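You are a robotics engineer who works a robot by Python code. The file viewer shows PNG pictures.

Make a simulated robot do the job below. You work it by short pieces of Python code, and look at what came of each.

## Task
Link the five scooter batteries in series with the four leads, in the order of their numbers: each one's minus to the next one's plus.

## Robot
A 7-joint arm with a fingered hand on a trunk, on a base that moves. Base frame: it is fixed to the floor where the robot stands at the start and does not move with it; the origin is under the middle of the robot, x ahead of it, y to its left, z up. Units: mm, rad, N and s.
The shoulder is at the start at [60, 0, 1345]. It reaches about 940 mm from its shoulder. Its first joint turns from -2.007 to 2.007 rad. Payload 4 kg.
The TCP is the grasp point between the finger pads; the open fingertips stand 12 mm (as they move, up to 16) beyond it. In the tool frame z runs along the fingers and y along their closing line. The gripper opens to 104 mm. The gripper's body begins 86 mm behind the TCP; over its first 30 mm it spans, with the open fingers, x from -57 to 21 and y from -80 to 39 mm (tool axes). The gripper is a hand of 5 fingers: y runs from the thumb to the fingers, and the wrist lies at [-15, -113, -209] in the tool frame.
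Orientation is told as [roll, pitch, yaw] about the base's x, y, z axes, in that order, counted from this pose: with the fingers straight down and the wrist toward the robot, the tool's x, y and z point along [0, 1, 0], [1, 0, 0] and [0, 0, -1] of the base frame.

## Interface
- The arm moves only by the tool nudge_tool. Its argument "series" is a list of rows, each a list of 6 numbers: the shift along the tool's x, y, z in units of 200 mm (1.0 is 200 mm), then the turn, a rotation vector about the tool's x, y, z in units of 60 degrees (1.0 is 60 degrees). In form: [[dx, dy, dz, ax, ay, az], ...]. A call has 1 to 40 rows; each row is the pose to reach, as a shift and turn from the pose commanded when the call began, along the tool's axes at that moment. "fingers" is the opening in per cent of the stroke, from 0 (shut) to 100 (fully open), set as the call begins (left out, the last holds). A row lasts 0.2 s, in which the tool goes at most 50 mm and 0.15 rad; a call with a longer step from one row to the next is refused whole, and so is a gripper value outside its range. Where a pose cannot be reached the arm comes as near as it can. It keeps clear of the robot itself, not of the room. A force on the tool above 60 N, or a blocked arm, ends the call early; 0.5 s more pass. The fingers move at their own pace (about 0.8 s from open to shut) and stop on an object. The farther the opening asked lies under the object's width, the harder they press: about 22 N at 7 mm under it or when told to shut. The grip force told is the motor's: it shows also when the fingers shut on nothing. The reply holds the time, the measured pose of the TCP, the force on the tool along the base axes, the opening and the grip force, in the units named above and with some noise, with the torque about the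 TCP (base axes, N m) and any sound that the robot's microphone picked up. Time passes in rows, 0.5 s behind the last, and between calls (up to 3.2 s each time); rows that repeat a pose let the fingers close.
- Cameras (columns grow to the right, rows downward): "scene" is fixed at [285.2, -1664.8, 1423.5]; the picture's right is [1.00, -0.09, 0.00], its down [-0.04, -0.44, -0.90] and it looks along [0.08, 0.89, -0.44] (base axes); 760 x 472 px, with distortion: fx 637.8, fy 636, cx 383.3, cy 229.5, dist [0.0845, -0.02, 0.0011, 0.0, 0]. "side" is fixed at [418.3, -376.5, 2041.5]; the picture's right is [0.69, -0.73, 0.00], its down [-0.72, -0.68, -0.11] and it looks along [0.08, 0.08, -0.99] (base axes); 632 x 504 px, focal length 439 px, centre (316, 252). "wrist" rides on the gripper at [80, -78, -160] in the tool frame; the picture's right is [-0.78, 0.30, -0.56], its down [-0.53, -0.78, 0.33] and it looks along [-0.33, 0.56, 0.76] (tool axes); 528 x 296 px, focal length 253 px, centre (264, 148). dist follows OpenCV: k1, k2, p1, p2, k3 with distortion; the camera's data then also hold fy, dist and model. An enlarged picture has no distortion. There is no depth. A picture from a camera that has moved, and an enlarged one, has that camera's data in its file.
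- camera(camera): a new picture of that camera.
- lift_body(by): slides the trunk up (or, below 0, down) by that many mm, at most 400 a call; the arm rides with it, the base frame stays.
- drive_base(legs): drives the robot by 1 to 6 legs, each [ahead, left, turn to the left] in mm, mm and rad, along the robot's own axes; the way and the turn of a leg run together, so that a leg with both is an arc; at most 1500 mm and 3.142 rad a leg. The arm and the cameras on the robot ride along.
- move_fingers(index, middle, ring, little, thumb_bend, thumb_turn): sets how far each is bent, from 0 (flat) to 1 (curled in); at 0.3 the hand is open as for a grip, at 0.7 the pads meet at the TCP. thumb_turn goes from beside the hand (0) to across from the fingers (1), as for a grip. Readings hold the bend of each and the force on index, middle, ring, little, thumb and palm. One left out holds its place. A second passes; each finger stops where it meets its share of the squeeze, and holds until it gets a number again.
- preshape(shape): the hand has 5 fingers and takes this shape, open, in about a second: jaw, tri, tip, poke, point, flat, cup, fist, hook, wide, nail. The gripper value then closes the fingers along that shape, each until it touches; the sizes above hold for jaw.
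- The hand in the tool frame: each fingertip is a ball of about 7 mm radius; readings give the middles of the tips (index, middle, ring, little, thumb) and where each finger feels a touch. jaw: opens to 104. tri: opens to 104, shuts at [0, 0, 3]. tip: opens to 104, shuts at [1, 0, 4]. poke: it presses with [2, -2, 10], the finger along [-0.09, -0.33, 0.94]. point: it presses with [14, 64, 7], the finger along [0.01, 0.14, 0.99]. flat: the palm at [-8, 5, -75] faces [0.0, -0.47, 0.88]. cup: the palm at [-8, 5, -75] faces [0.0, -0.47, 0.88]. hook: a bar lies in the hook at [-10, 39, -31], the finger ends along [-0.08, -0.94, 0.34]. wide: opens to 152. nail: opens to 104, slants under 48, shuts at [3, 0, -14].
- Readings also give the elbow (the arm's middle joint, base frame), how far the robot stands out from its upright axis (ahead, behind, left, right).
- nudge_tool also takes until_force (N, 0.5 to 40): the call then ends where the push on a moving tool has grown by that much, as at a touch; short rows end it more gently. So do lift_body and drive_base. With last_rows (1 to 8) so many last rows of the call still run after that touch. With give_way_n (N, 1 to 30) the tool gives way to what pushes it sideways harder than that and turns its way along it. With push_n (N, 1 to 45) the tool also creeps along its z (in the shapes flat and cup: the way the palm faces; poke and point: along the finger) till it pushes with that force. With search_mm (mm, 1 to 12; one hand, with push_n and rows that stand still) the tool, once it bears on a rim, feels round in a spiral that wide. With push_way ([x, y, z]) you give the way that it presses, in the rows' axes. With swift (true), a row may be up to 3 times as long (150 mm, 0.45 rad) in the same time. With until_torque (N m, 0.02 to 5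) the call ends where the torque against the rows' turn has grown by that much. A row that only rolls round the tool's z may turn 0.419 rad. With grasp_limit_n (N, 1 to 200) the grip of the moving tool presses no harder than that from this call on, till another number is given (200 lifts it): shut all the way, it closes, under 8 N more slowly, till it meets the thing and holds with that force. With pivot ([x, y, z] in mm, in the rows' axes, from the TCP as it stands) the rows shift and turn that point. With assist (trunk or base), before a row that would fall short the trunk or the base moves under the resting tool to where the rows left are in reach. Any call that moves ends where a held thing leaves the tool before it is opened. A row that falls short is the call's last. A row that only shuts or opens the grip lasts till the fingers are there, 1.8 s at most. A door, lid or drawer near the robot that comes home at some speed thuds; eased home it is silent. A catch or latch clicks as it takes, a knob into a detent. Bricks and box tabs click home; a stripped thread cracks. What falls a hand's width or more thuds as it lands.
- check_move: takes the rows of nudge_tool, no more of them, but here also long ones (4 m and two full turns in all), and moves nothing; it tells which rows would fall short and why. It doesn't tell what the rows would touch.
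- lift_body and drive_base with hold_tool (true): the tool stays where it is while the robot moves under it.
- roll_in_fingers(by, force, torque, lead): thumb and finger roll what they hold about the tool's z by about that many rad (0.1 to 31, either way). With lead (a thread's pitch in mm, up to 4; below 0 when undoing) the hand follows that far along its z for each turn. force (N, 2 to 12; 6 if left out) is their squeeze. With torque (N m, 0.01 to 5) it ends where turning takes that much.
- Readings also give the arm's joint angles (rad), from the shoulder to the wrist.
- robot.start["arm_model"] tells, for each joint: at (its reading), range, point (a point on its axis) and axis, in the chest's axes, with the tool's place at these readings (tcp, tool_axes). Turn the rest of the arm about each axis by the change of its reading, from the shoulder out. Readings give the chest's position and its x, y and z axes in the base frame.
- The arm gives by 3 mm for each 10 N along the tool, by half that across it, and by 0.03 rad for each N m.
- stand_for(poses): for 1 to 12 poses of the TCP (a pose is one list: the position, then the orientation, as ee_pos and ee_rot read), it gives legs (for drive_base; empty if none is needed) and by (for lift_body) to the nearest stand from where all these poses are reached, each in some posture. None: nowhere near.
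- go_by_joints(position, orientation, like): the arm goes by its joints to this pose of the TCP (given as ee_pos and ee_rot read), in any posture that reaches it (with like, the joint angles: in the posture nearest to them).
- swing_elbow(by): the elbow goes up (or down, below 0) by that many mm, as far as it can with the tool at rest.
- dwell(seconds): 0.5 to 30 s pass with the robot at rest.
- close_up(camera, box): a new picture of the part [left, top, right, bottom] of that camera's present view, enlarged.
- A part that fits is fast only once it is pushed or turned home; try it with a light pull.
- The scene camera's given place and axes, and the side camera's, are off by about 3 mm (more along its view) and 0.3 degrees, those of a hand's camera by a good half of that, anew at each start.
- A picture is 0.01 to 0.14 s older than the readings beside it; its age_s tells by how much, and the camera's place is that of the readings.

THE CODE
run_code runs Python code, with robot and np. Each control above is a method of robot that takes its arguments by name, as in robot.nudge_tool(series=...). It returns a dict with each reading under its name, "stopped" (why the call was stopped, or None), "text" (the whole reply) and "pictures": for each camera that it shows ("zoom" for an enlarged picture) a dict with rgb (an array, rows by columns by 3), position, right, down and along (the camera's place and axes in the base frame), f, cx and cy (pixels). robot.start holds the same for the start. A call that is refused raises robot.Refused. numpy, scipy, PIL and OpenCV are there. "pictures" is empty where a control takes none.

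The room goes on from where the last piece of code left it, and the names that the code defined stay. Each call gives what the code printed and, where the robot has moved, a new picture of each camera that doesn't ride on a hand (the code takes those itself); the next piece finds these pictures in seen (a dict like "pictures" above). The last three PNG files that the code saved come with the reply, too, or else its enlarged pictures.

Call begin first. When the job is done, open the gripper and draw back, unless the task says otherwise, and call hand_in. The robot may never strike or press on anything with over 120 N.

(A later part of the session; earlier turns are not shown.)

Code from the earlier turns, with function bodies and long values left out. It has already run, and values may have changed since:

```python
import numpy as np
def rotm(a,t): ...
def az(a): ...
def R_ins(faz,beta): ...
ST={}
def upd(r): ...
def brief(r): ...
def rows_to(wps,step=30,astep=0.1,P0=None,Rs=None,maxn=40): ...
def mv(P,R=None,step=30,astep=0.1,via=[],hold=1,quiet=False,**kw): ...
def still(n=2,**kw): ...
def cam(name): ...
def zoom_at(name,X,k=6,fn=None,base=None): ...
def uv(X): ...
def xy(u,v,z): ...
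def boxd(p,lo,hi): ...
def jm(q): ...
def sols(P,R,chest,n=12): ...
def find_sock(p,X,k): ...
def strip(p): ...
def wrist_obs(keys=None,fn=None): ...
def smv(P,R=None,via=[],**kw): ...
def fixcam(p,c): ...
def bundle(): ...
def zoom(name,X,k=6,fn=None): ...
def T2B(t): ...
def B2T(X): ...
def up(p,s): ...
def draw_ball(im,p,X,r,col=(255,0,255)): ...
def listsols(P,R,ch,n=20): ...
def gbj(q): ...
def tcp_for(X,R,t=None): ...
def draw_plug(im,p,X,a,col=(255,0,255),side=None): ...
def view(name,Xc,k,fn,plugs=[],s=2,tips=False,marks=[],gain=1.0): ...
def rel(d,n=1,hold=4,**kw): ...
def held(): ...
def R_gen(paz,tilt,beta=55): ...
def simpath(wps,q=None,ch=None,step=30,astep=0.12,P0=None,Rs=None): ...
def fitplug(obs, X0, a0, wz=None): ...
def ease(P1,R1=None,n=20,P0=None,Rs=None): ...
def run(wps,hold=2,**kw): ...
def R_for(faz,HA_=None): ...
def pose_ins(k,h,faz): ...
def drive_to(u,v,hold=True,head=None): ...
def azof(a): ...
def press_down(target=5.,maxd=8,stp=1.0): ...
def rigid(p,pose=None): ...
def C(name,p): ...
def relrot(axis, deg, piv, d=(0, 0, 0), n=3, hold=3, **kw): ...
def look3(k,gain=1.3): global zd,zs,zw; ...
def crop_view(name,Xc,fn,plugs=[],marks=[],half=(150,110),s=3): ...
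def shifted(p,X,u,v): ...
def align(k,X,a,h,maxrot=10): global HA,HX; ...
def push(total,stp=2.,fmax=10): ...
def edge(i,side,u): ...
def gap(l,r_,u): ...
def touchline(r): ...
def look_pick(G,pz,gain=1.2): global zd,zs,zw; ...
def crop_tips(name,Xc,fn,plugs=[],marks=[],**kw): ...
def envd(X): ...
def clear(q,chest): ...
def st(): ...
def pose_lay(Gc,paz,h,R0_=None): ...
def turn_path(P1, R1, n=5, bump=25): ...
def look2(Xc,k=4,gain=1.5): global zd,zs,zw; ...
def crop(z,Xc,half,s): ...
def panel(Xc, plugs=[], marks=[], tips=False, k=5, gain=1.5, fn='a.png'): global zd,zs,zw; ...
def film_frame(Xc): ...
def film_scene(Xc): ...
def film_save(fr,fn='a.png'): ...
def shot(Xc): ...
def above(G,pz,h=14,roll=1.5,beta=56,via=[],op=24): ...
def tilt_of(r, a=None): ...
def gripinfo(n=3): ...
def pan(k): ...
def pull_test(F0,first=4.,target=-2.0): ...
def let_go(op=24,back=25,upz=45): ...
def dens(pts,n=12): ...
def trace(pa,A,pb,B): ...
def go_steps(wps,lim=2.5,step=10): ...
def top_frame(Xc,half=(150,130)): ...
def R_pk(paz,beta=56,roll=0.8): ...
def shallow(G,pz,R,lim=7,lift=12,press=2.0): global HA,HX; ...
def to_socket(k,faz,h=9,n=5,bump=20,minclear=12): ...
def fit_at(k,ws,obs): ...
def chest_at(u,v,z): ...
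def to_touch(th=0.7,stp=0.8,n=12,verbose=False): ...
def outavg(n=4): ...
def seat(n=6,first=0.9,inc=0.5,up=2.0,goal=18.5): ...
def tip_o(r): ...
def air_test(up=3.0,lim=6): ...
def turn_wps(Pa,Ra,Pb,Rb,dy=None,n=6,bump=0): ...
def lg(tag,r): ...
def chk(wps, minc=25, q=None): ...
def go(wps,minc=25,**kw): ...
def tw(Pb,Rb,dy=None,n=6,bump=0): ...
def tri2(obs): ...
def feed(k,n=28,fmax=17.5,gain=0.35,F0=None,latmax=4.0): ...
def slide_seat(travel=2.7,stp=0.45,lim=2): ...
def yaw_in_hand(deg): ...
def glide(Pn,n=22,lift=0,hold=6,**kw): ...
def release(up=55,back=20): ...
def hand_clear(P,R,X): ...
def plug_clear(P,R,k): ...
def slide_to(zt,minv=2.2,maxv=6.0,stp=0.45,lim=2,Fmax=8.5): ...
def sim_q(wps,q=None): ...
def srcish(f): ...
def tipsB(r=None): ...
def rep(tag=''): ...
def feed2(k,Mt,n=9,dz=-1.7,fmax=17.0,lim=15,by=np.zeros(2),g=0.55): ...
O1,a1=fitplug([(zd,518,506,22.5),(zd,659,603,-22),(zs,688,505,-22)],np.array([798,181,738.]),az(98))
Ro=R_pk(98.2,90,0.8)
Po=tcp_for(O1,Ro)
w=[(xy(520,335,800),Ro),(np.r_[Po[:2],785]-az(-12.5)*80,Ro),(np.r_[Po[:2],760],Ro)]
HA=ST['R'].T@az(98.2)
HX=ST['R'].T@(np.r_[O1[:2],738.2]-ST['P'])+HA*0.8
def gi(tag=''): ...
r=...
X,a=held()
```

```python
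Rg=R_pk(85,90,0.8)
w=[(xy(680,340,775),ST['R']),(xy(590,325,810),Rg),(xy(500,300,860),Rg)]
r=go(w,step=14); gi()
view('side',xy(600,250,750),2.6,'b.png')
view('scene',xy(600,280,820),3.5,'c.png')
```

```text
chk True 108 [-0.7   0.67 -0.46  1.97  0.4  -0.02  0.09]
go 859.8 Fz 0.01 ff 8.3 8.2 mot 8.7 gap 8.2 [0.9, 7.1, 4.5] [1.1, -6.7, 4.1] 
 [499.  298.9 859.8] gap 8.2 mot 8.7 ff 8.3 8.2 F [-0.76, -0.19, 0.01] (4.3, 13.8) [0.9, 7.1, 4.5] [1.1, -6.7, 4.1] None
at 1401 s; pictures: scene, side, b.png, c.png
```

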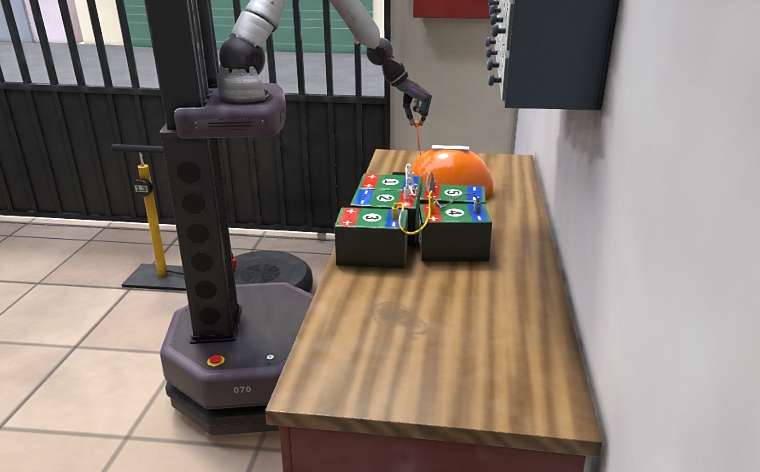

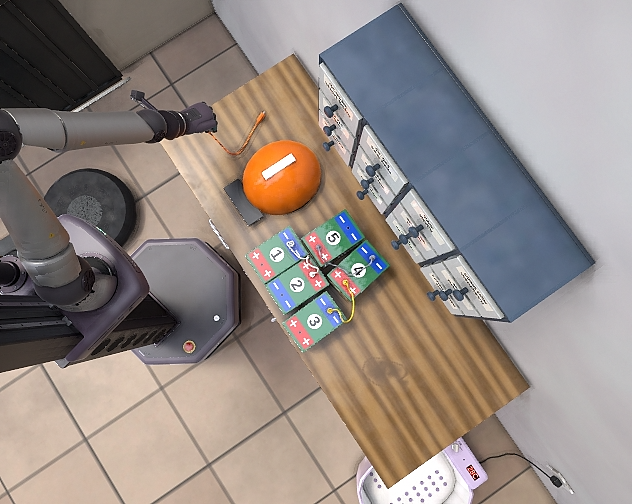

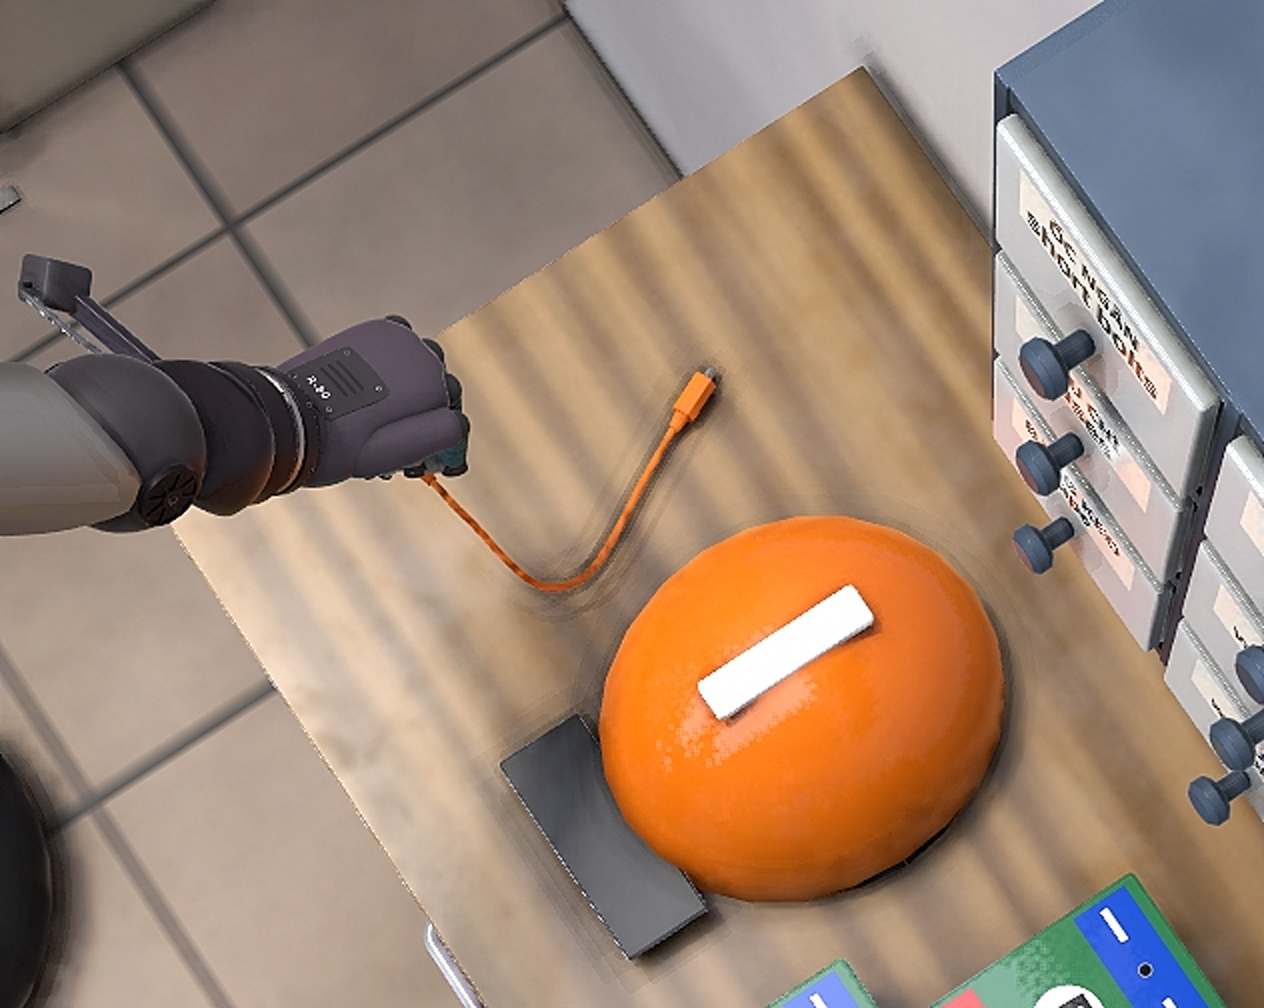

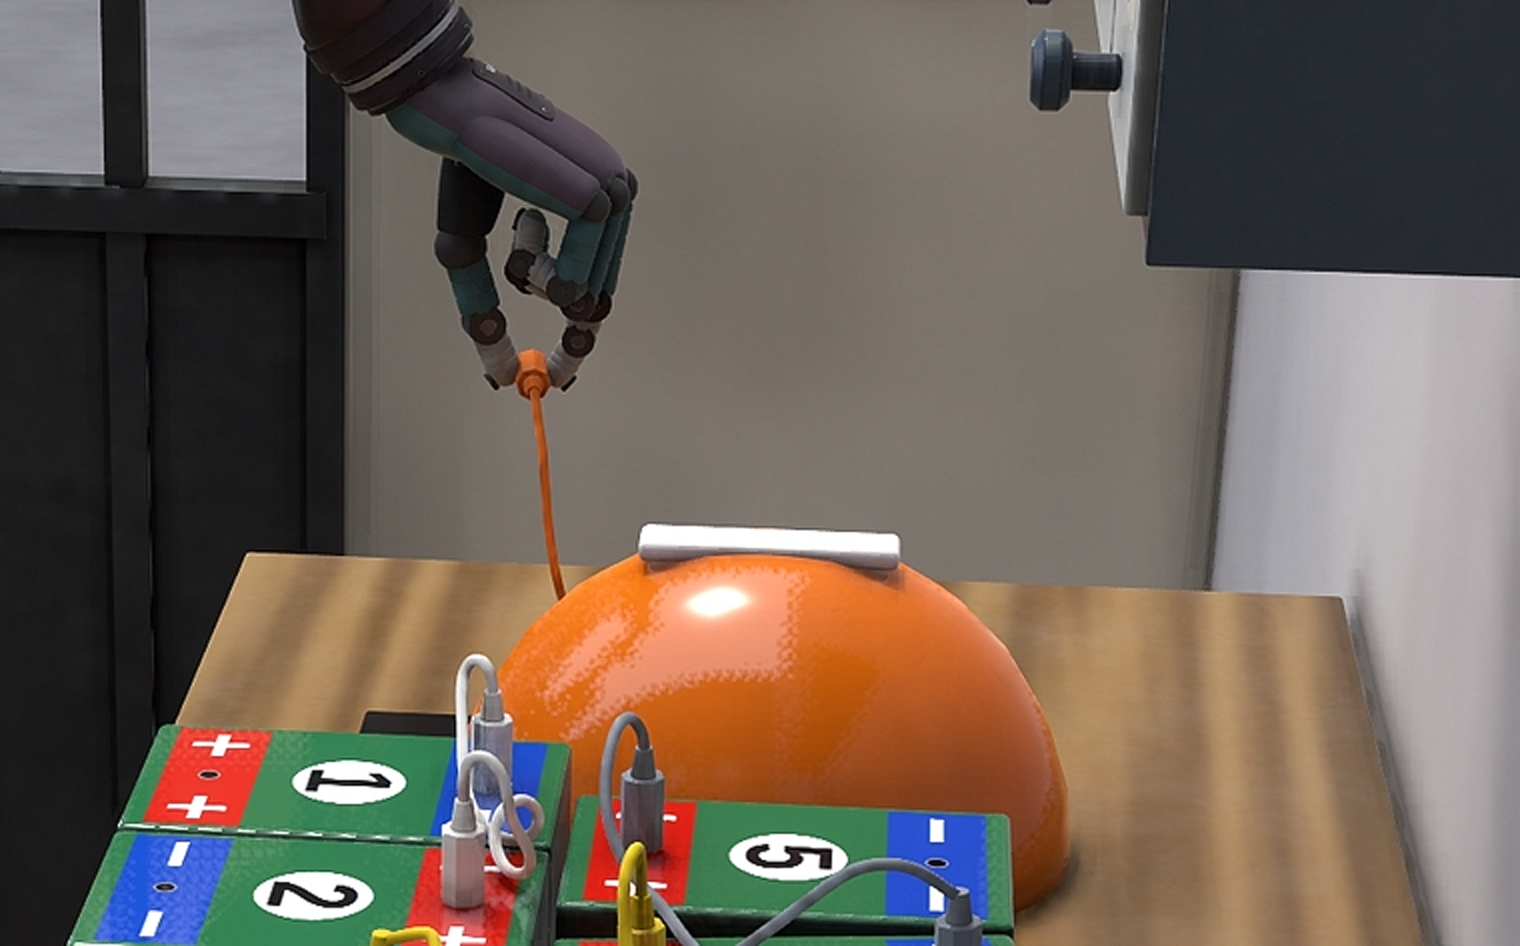

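```python
r=drive_to(0,-150,hold=True); gi()
w=[(xy(520,300,1000),Rg),(xy(490,260,1135),Rg),(xy(460,100,1135),Rg),(xy(455,-150,1135),Rg),(xy(455,-350,1135),Rg),(xy(455,-480,1135),Rg),(xy(450,-400,950),Rg),(xy(432,-268,860),R_pk(78.5,90,0.8))]
for i in range(1,len(w)+1): print(i,sim_q(w[:i]))
srcish(glide); srcish(tri2)
```

```text
pos [552.8, 185.4, 859.1] rot [0.0, 0.014, -0.082] F [0.2, 0.5, -0.3] gap 8.3 ff 8.7 stop None
   | touch: [[-0.7, 8.7, 5.1], -, -, -, [-0.9, -7.5, 4.5]]
[-33.9, -147.8, 0.0] [-1.18  1.07 -0.84  1.44  0.55  0.42  0.47] [143.6, 133.3, 1255.0]
 [499.3 300.9 859.1] gap 8.3 mot 8.7 ff 9.0 8.8 F None (4.8, 16.2) [-0.7, 8.7, 5.1] [-0.9, -7.5, 4.5] None
1 (True, 155, np.float64(0.47), array([-1.18,  0.88, -0.97,  1.33,  0.45,  0.7 ,  0.44]))
2 (True, 155, np.float64(0.47), array([-1.3 ,  0.64, -1.12,  1.32,  0.32,  0.93,  0.42]))
3 (True, 155, np.float64(0.47), array([-1.66,  0.25, -1.47,  1.77,  0.06,  0.74,  0.34]))
4 (True, 155, np.float64(0.47), array([-1.89,  0.2 , -2.38,  1.95,  0.51,  0.79, -0.64]))
5 (True, 155, np.float64(0.47), array([-1.64, -0.13, -2.51,  1.71,  0.46,  0.92, -1.01]))
6 (False, 155, np.float64(0.47), array([-1.49, -0.25, -2.51,  1.57,  0.42,  0.94, -1.14]))
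7 (False, 155, np.float64(0.46), array([-1.57, -0.25, -2.51,  2.06,  0.66,  0.46, -1.42]))
8 (False, 155, np.float64(0.11), array([-1.84, -0.25, -2.51,  2.37,  1.75,  0.11, -2.23]))
----- glide ('Pn', 'n', 'lift', 'hold', 'kw', 'P_', 'Rn', 'P1', 'P2', 's_', 's')
LGLOBA:ST LCONST:'P' BSUBSC: LATTR:copy + NULL|self CALL: SFAST:P_ LGLOBA:ST LCONST:'R' BSUBSC: LATTR:copy + NULL|self CALL: SFAST_:Rn, P_ LATTR:copy + NULL|self CALL: SFAST:P1 LGLOBA:max + NULL LFAST:P_ LCONST:2 BSUBSC: LFAST:Pn LCONST:2 BSUBSC: LFAST:lift BOP:+ CALL: LFAST:P1 LCONST:2 SSUBSC: LFAST:Pn LATTR:copy + NULL|self CALL: SFAST_:P2, P1 LCONST:2 BSUBSC: LFAST:P2 LCONST:2 SSUBSC: LCONST:0.5 LCONST:0.5 LGLOBA:np LATTR:cos + NULL|self LGLOBA:np LATTR:linspace + NULL|self LCONST:0 LGLOBA:np LATTR:pi LFAST:n LCONST:1 BOP:+ CALL: CALL: LCONST:1 LCONST:None BSLICE: BOP:* BOP:- SFAST:s_ LGLOBA:go + NULL LFAST_:P1, Rn BUILD_: BUILD_: LFAST:s_ GET_IT: LFAST_:s SWAP: BUILD_: SWAP: GET_IT: FOR_IT:to L2 SFAST_:s, P1 LFAST_:P2, P1 BOP:- LFAST:s BOP:* BOP:+ LFAST:Rn BUILD_: LIST_A: JUMP_B:to L1 END_FO: POP_TO: SWAP: SFAST:s BOP:+ LFAST_:Pn, Rn BUILD_: BUILD_: BOP:+ BUILD_: LCONST:35 LFAST:hold LCONST:('step', 'hold') BUILD_: LFAST:kw DICT_M: CALL_F: RETURN: SWAP: POP_TO: SWAP: SFAST:s RERAIS:
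----- tri2 ('obs', 'A', 'b', 'p', 'u', 'v', 'd', 'M')
LGLOBA:np LATTR:zeros + NULL|self LCONST:(3, 3) CALL: SFAST:A LGLOBA:np LATTR:zeros + NULL|self LCONST:3 CALL: SFAST:b LFAST:obs GET_IT: FOR_IT:to L2 UNPACK: SFAST_:p, u SFAST:v LFAST:p LCONST:'along' BSUBSC: LFAST:p LCONST:'right' BSUBSC: LFAST_:u, p LCONST:'cx' BSUBSC: BOP:- BOP:* LFAST:p LCONST:'f' BSUBSC: BOP:/ BOP:+ LFAST:p LCONST:'down' BSUBSC: LFAST_:v, p LCONST:'cy' BSUBSC: BOP:- BOP:* LFAST:p LCONST:'f' BSUBSC: BOP:/ BOP:+ SFAST_:d, d LGLOBA:np LATTR:linalg LATTR:norm + NULL|self LFAST:d CALL: BOP:/= SFAST:d LGLOBA:np LATTR:eye + NULL|self LCONST:3 CALL: LGLOBA:np LATTR:outer + NULL|self LFAST_:d, d CALL: BOP:- SFAST_:M, A LFAST:M BOP:+= SFAST_:A, b LFAST_:M, p LCONST:'position' BSUBSC: BOP:@ BOP:+= SFAST:b JUMP_B:to L1 END_FO: POP_TO: LGLOBA:np LATTR:linalg LATTR:solve + NULL|self LFAST_:A, b CALL: RETURN:
at 1406 s; pictures: scene, side
```

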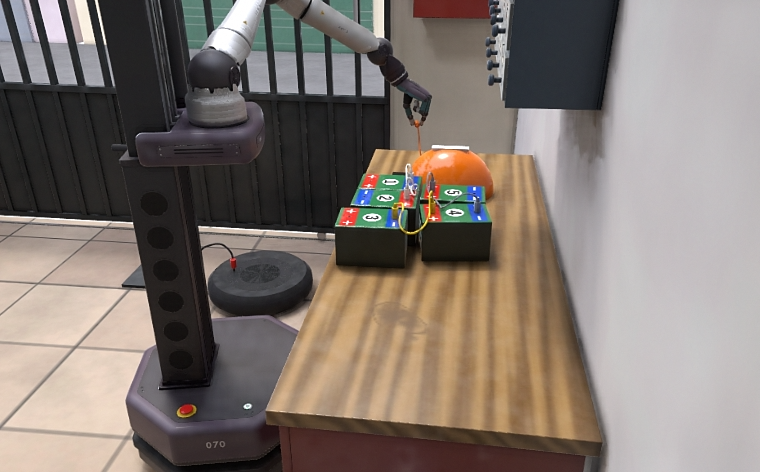

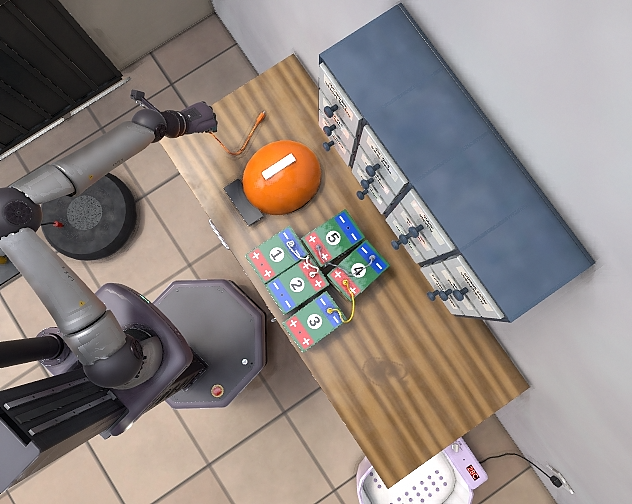

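```python
r=upd(robot.lift_body(by=190,hold_tool=True)); gi(); print(ST['q'],ST['chest'])
r=upd(robot.swing_elbow(by=200)); gi(); print(ST['q'],r['elbow'])
for i in range(1,len(w)+1): print(i,sim_q(w[:i]))
```

```text
[500.5 299.4 859.1] gap 8.2 mot 9.5 ff 8.6 8.3 F None (4.3, 13.5) [0.7, 7.1, 4.8] [0.4, -6.4, 3.9] None
[-1.09  1.46 -0.7   1.27  0.65  0.2   0.56] [ -32.2 -144.7 1272.8    0. ]
 [500.7 299.4 859.6] gap 8.3 mot 8.7 ff 8.3 8.1 F None (4.5, 13.3) [0.5, 6.5, 5.1] [1.3, -6.7, 4.0] None
[-0.84  1.32 -0.28  1.28 -0.98  0.26  1.84] [249.5, 106.4, 1361.4]
1 (True, 155, np.float64(0.28), array([-0.68,  0.99, -0.08,  1.38, -0.92,  0.44,  1.53]))
2 (True, 155, np.float64(0.28), array([-0.6 ,  0.63,  0.04,  1.58, -0.82,  0.59,  1.34]))
3 (True, 155, np.float64(0.28), array([-0.47,  0.34, -0.09,  2.05, -0.95,  0.31,  1.34]))
4 (True, 155, np.float64(0.08), array([ 1.2 ,  0.29,  0.91,  2.26, -0.56,  0.1 ,  0.24]))
5 (True, 155, np.float64(0.08), array([ 1.85,  0.77,  1.22,  1.98, -0.66,  0.42, -0.29]))
6 (True, 155, np.float64(0.08), array([ 1.89,  0.97,  1.18,  1.64, -0.57,  0.66, -0.64]))
7 (True, 155, np.float64(0.08), array([ 1.62,  1.12,  0.75,  1.85, -0.76,  0.09, -0.48]))
8 (True, 110, np.float64(0.03), array([ 1.02,  1.16,  0.27,  2.05, -0.34, -0.56, -0.44]))
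at 1412 s; pictures: scene, side
```

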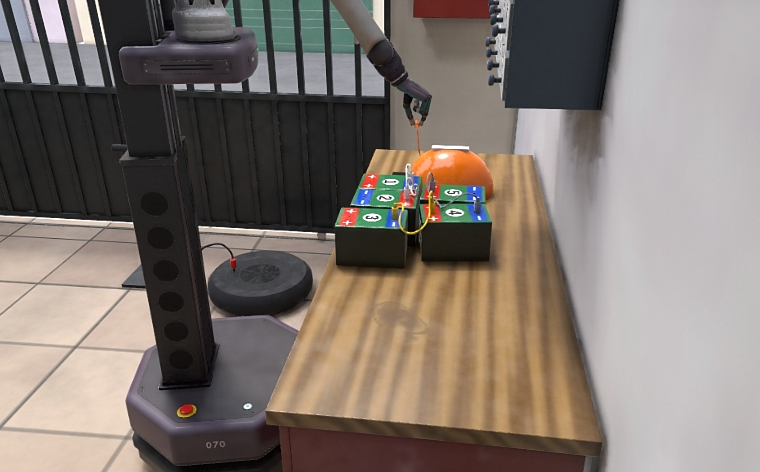

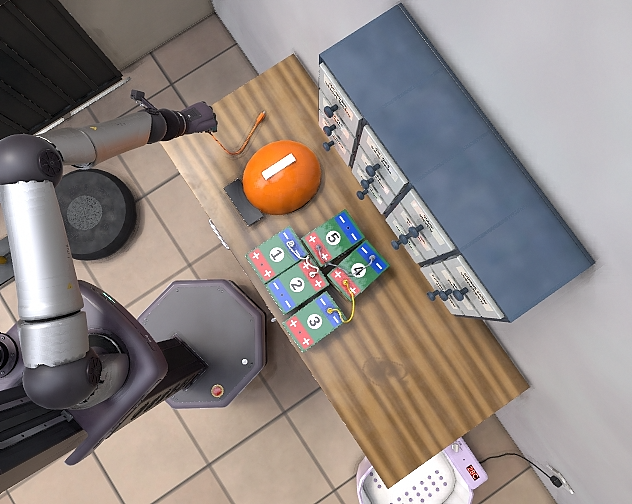

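```python
w=[(xy(540,315,920),Rg),(xy(560,315,975),Rg),(xy(560,315,1015),Rg)]
r=go(w,step=9); gi()
zs=view('scene',xy(560,300,870),2.6,'b.png')
zd=view('side',xy(560,300,850),3,'c.png')
```

```text
chk True 114 [-0.58  1.04  0.03  1.21 -0.88  0.54  1.37]
go 1014.4 Fz -0.03 ff 8.3 8.3 mot 8.5 gap 8.1 [0.8, 6.9, 4.0] [1.4, -6.9, 4.2] 
 [ 559.9  316.3 1014.4] gap 8.1 mot 8.5 ff 8.3 8.3 F [-0.24, 0.34, -0.03] (4.1, 13.8) [0.8, 6.9, 4.0] [1.4, -6.9, 4.2] None
at 1419 s; pictures: scene, side, b.png, c.png
```

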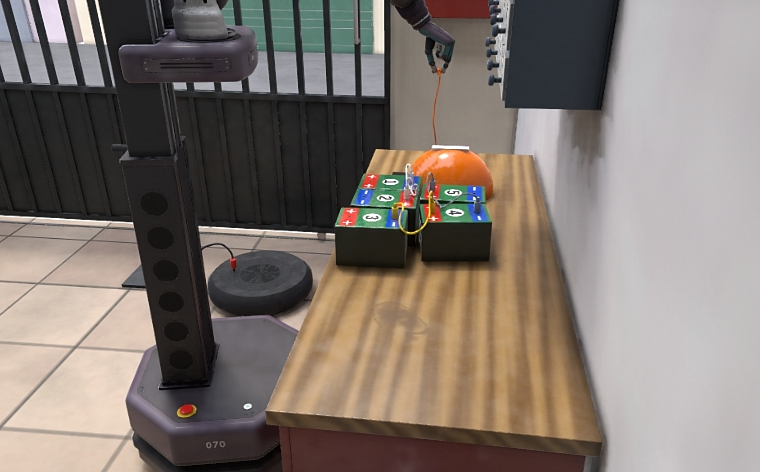

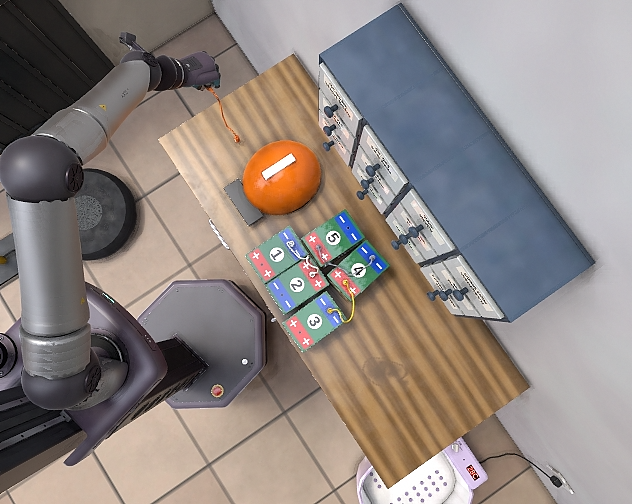

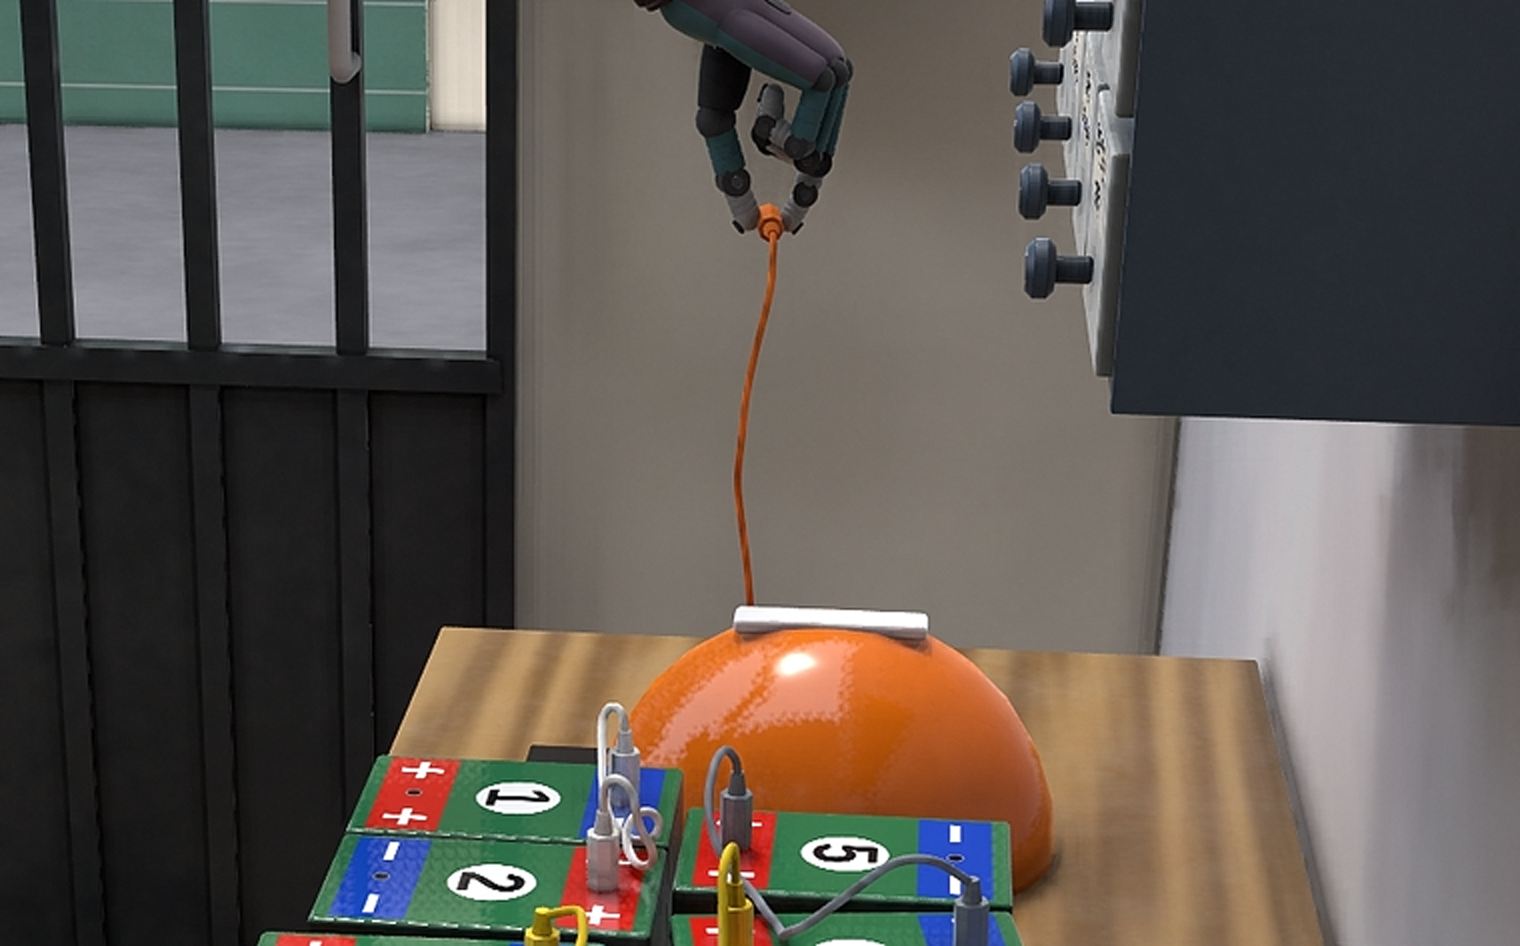

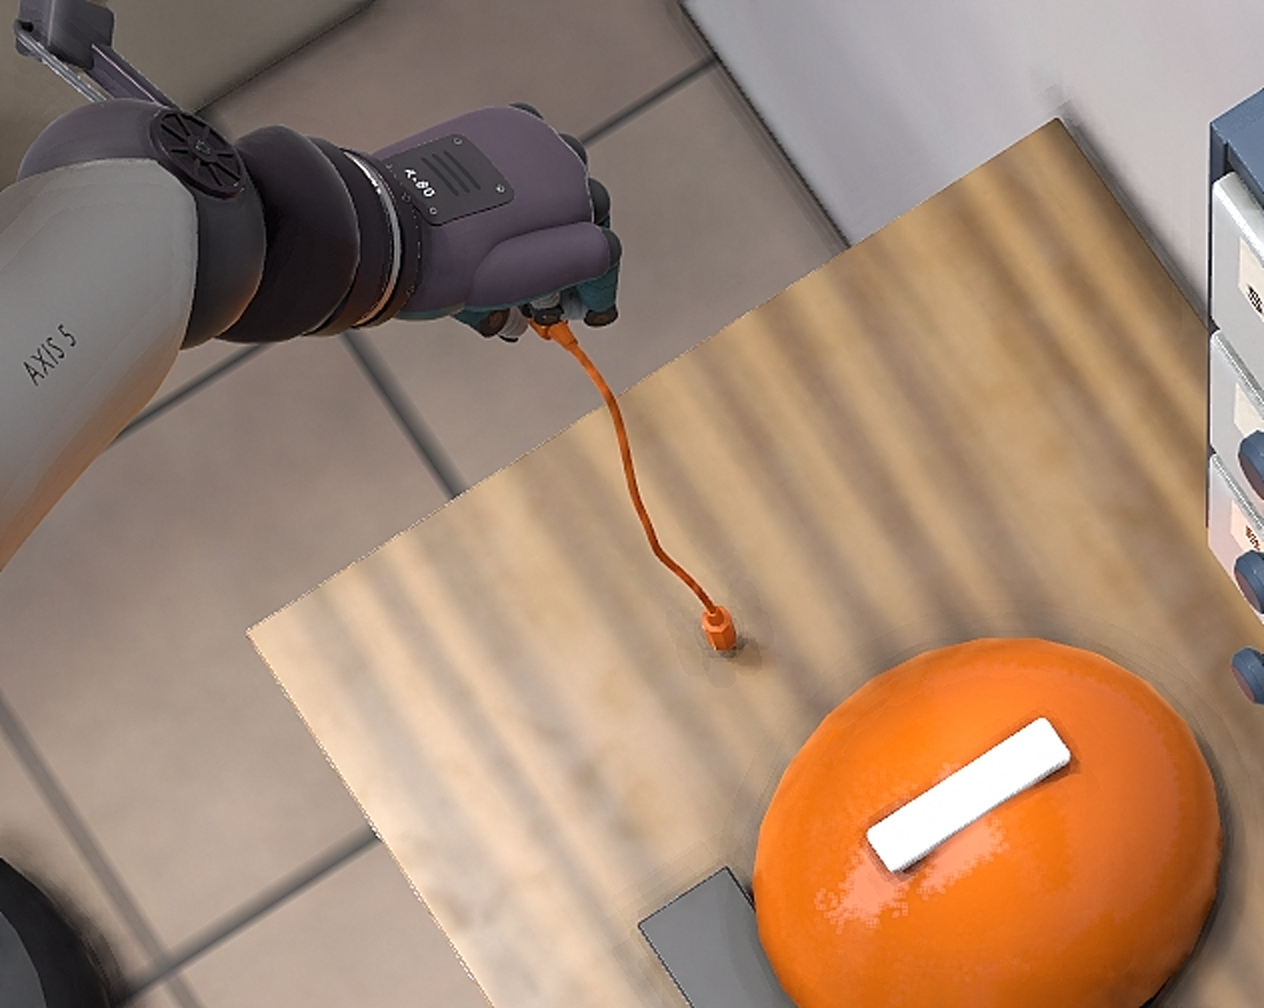

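```python
r=upd(robot.lift_body(by=125)); gi(); print(ST['chest'],ST['q'])
r=glide(xy(462,150,1142),n=18); gi()
zs=view('scene',xy(462,100,950),2.2,'b.png')
zd=view('side',xy(462,100,900),2.5,'c.png')
w=[(xy(462,-150,1142),Rg),(xy(462,-470,1142),Rg),(xy(450,-400,950),Rg),(xy(432,-268,860),R_pk(78.5,90,0.8))]
for i in range(1,len(w)+1): print(i,sim_q(w[:i]))
```

```text
[ 558.4  316.  1139.3] gap 8.1 mot 9.3 ff 8.2 8.1 F None (4.4, 14.2) [0.8, 7.2, 5.0] [0.8, -6.9, 3.8] None
[ -29.8 -146.1 1399.4    0. ] [-0.58  1.05  0.04  1.2  -0.88  0.54  1.37]
chk True 115 [-1.05  0.86 -0.69  1.96 -1.11 -0.09  1.9 ]
go 1142.5 Fz -0.17 ff 8.2 8.1 mot 8.6 gap 8.1 [1.7, 7.0, 4.5] [0.5, -6.8, 3.7] 
 [ 462.2  150.9 1142.5] gap 8.1 mot 8.6 ff 8.2 8.1 F [0.15, 0.07, -0.17] (4.1, 13.9) [1.7, 7.0, 4.5] [0.5, -6.8, 3.7] None
1 (True, 212, np.float64(0.19), array([-0.59,  1.11, -1.12,  2.25, -0.93, -1.  ,  1.28]))
2 (True, 212, np.float64(0.19), array([ 0.35,  1.33, -1.19,  1.66, -1.18, -1.41,  1.14]))
3 (True, 202, np.float64(0.19), array([ 0.31,  1.63, -0.89,  1.65, -0.8 , -1.23,  0.88]))
4 (True, 110, np.float64(0.19), array([ 0.06,  1.74, -0.59,  1.76, -0.37, -1.06,  0.73]))
at 1430 s; pictures: scene, side, b.png, c.png
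```

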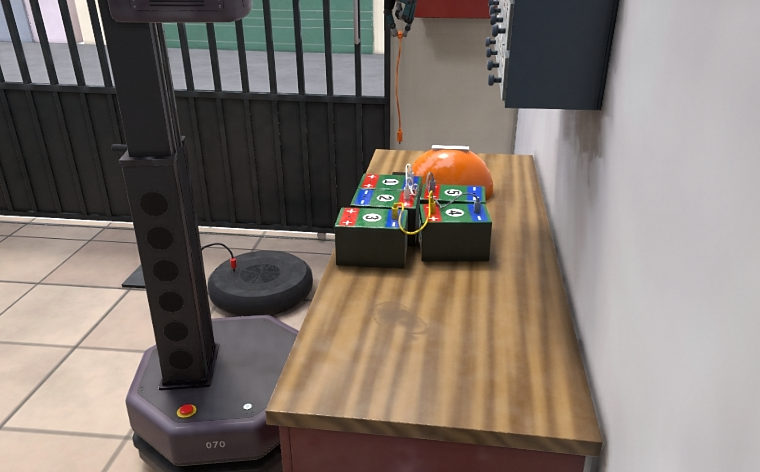

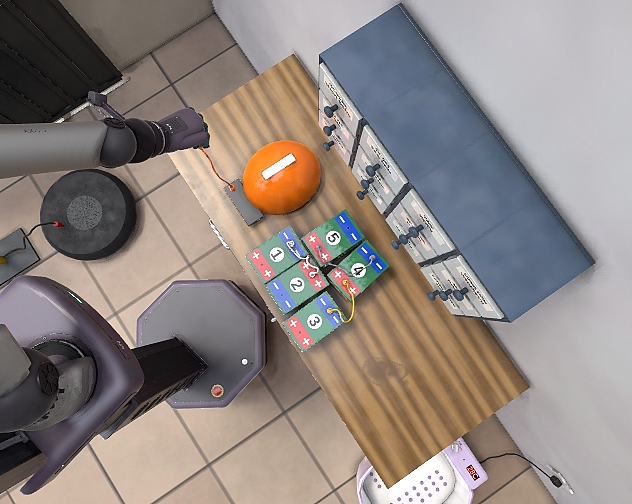

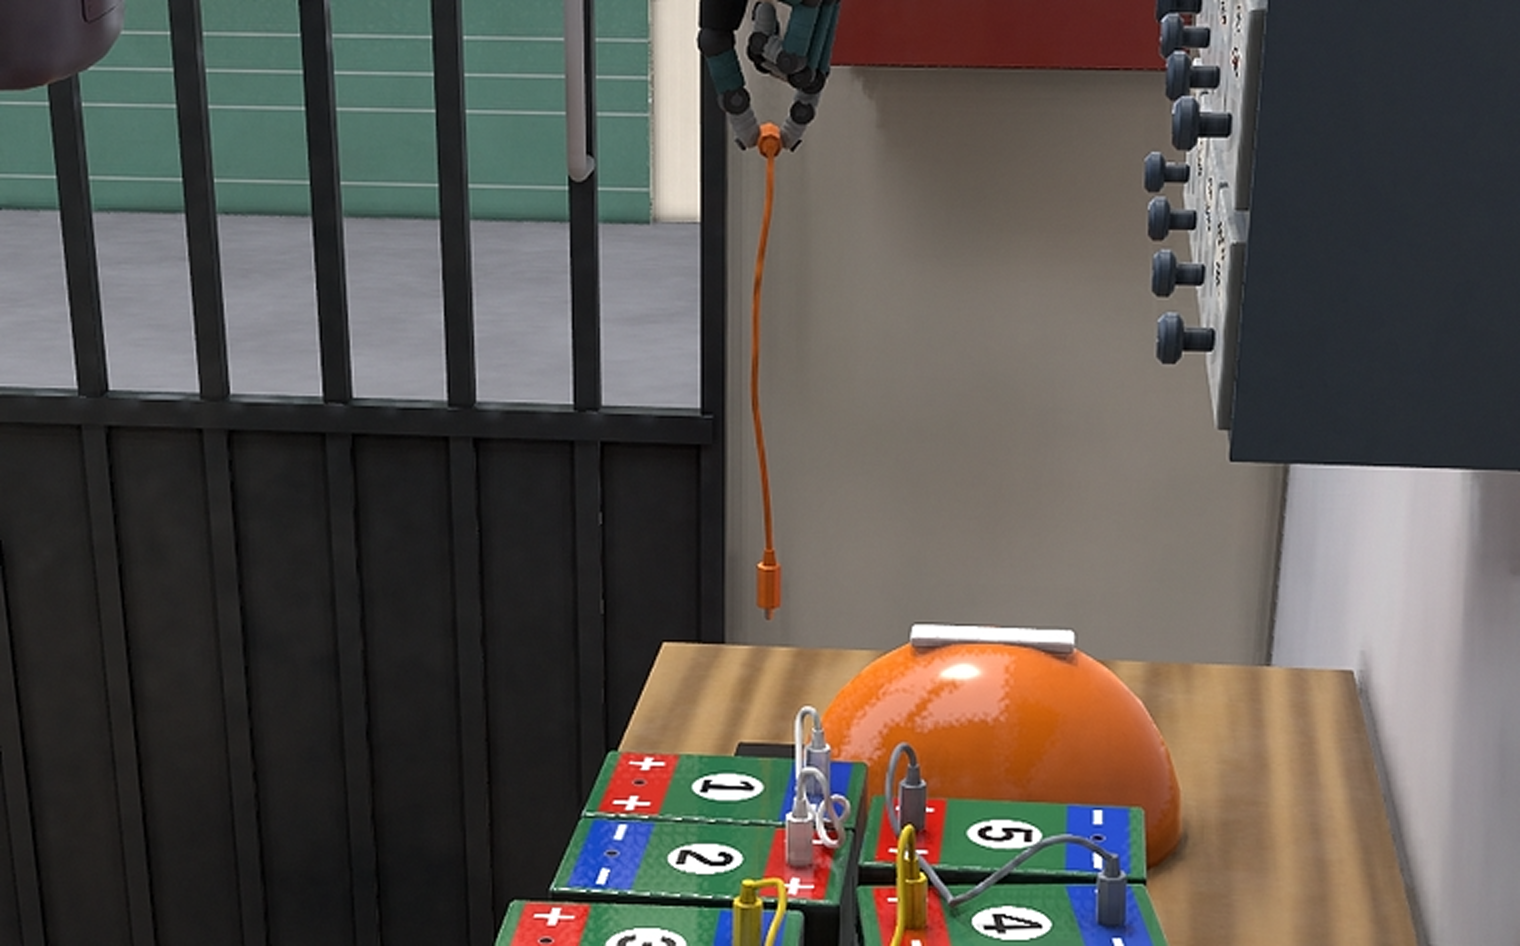

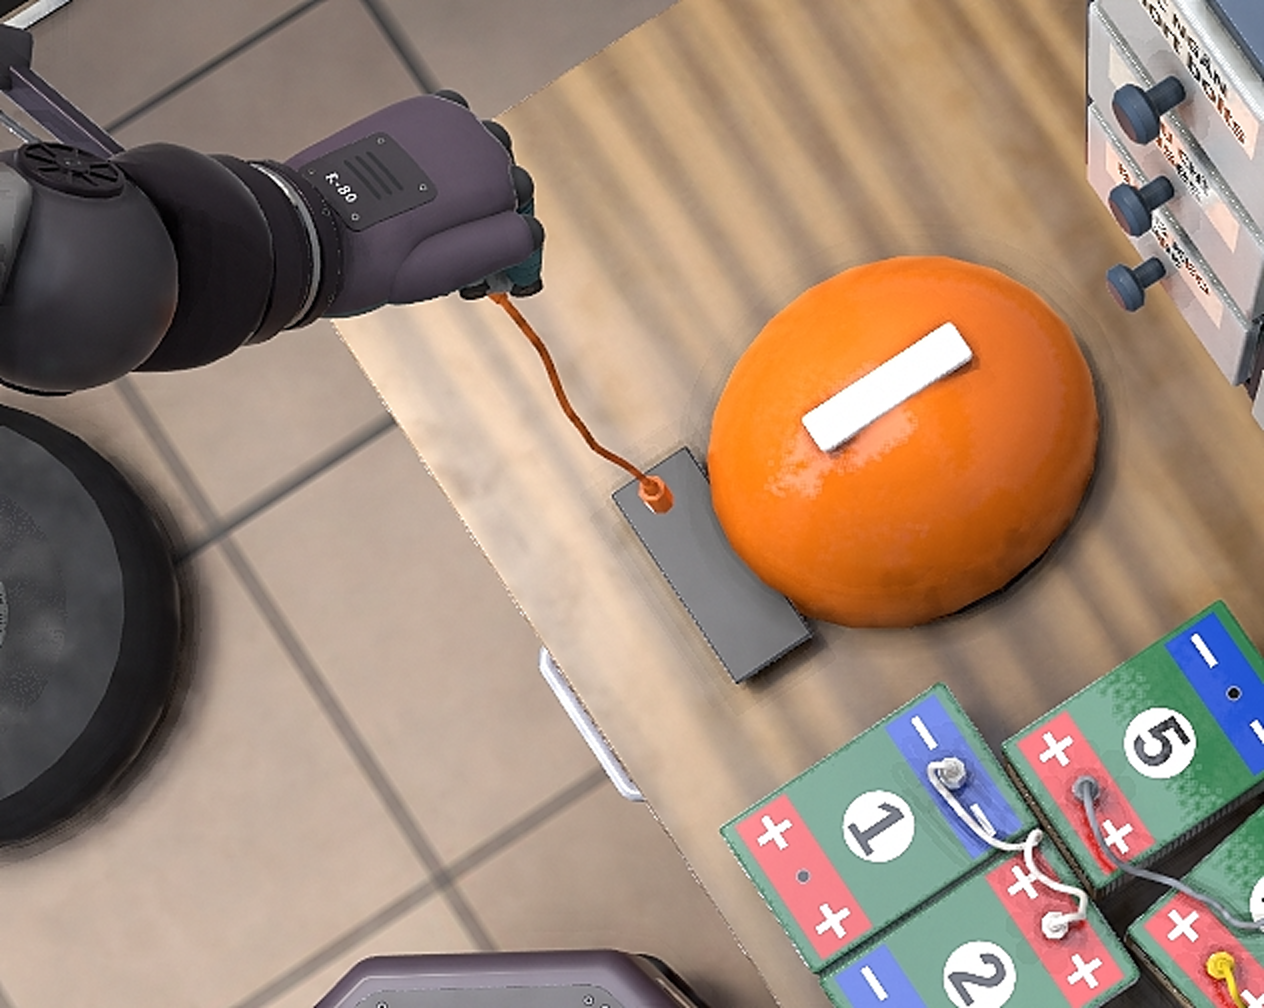

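```python
T=tri2([(zs,768,618),(zd,663,510)]); print(uv(T), uv(T)-uv(ST['P']))
assert T[2]>848
r=glide(xy(452,-430,1142),n=32); gi(); print(ST['q'])
zs=view('scene',xy(452,-440,900),1.8,'b.png')
zd=view('side',xy(452,-440,900),2.5,'c.png')
```

```text
[467.71 100.92 856.69] [   5.52  -49.98 -285.81]
chk True 212 [ 0.26  1.29 -1.19  1.8  -1.17 -1.4   1.09]
go 1141.3 Fz -0.2 ff 8.2 8.2 mot 8.9 gap 7.9 [0.6, 7.0, 5.8] [1.0, -6.9, 4.1] 
 [ 449.6 -433.  1141.3] gap 7.9 mot 8.9 ff 8.2 8.2 F [0.36, 0.24, -0.2] (4.9, 14.0) [0.6, 7.0, 5.8] [1.0, -6.9, 4.1] None
[ 0.25  1.29 -1.2   1.81 -1.17 -1.41  1.08]
at 1444 s; pictures: scene, side, b.png, c.png
```

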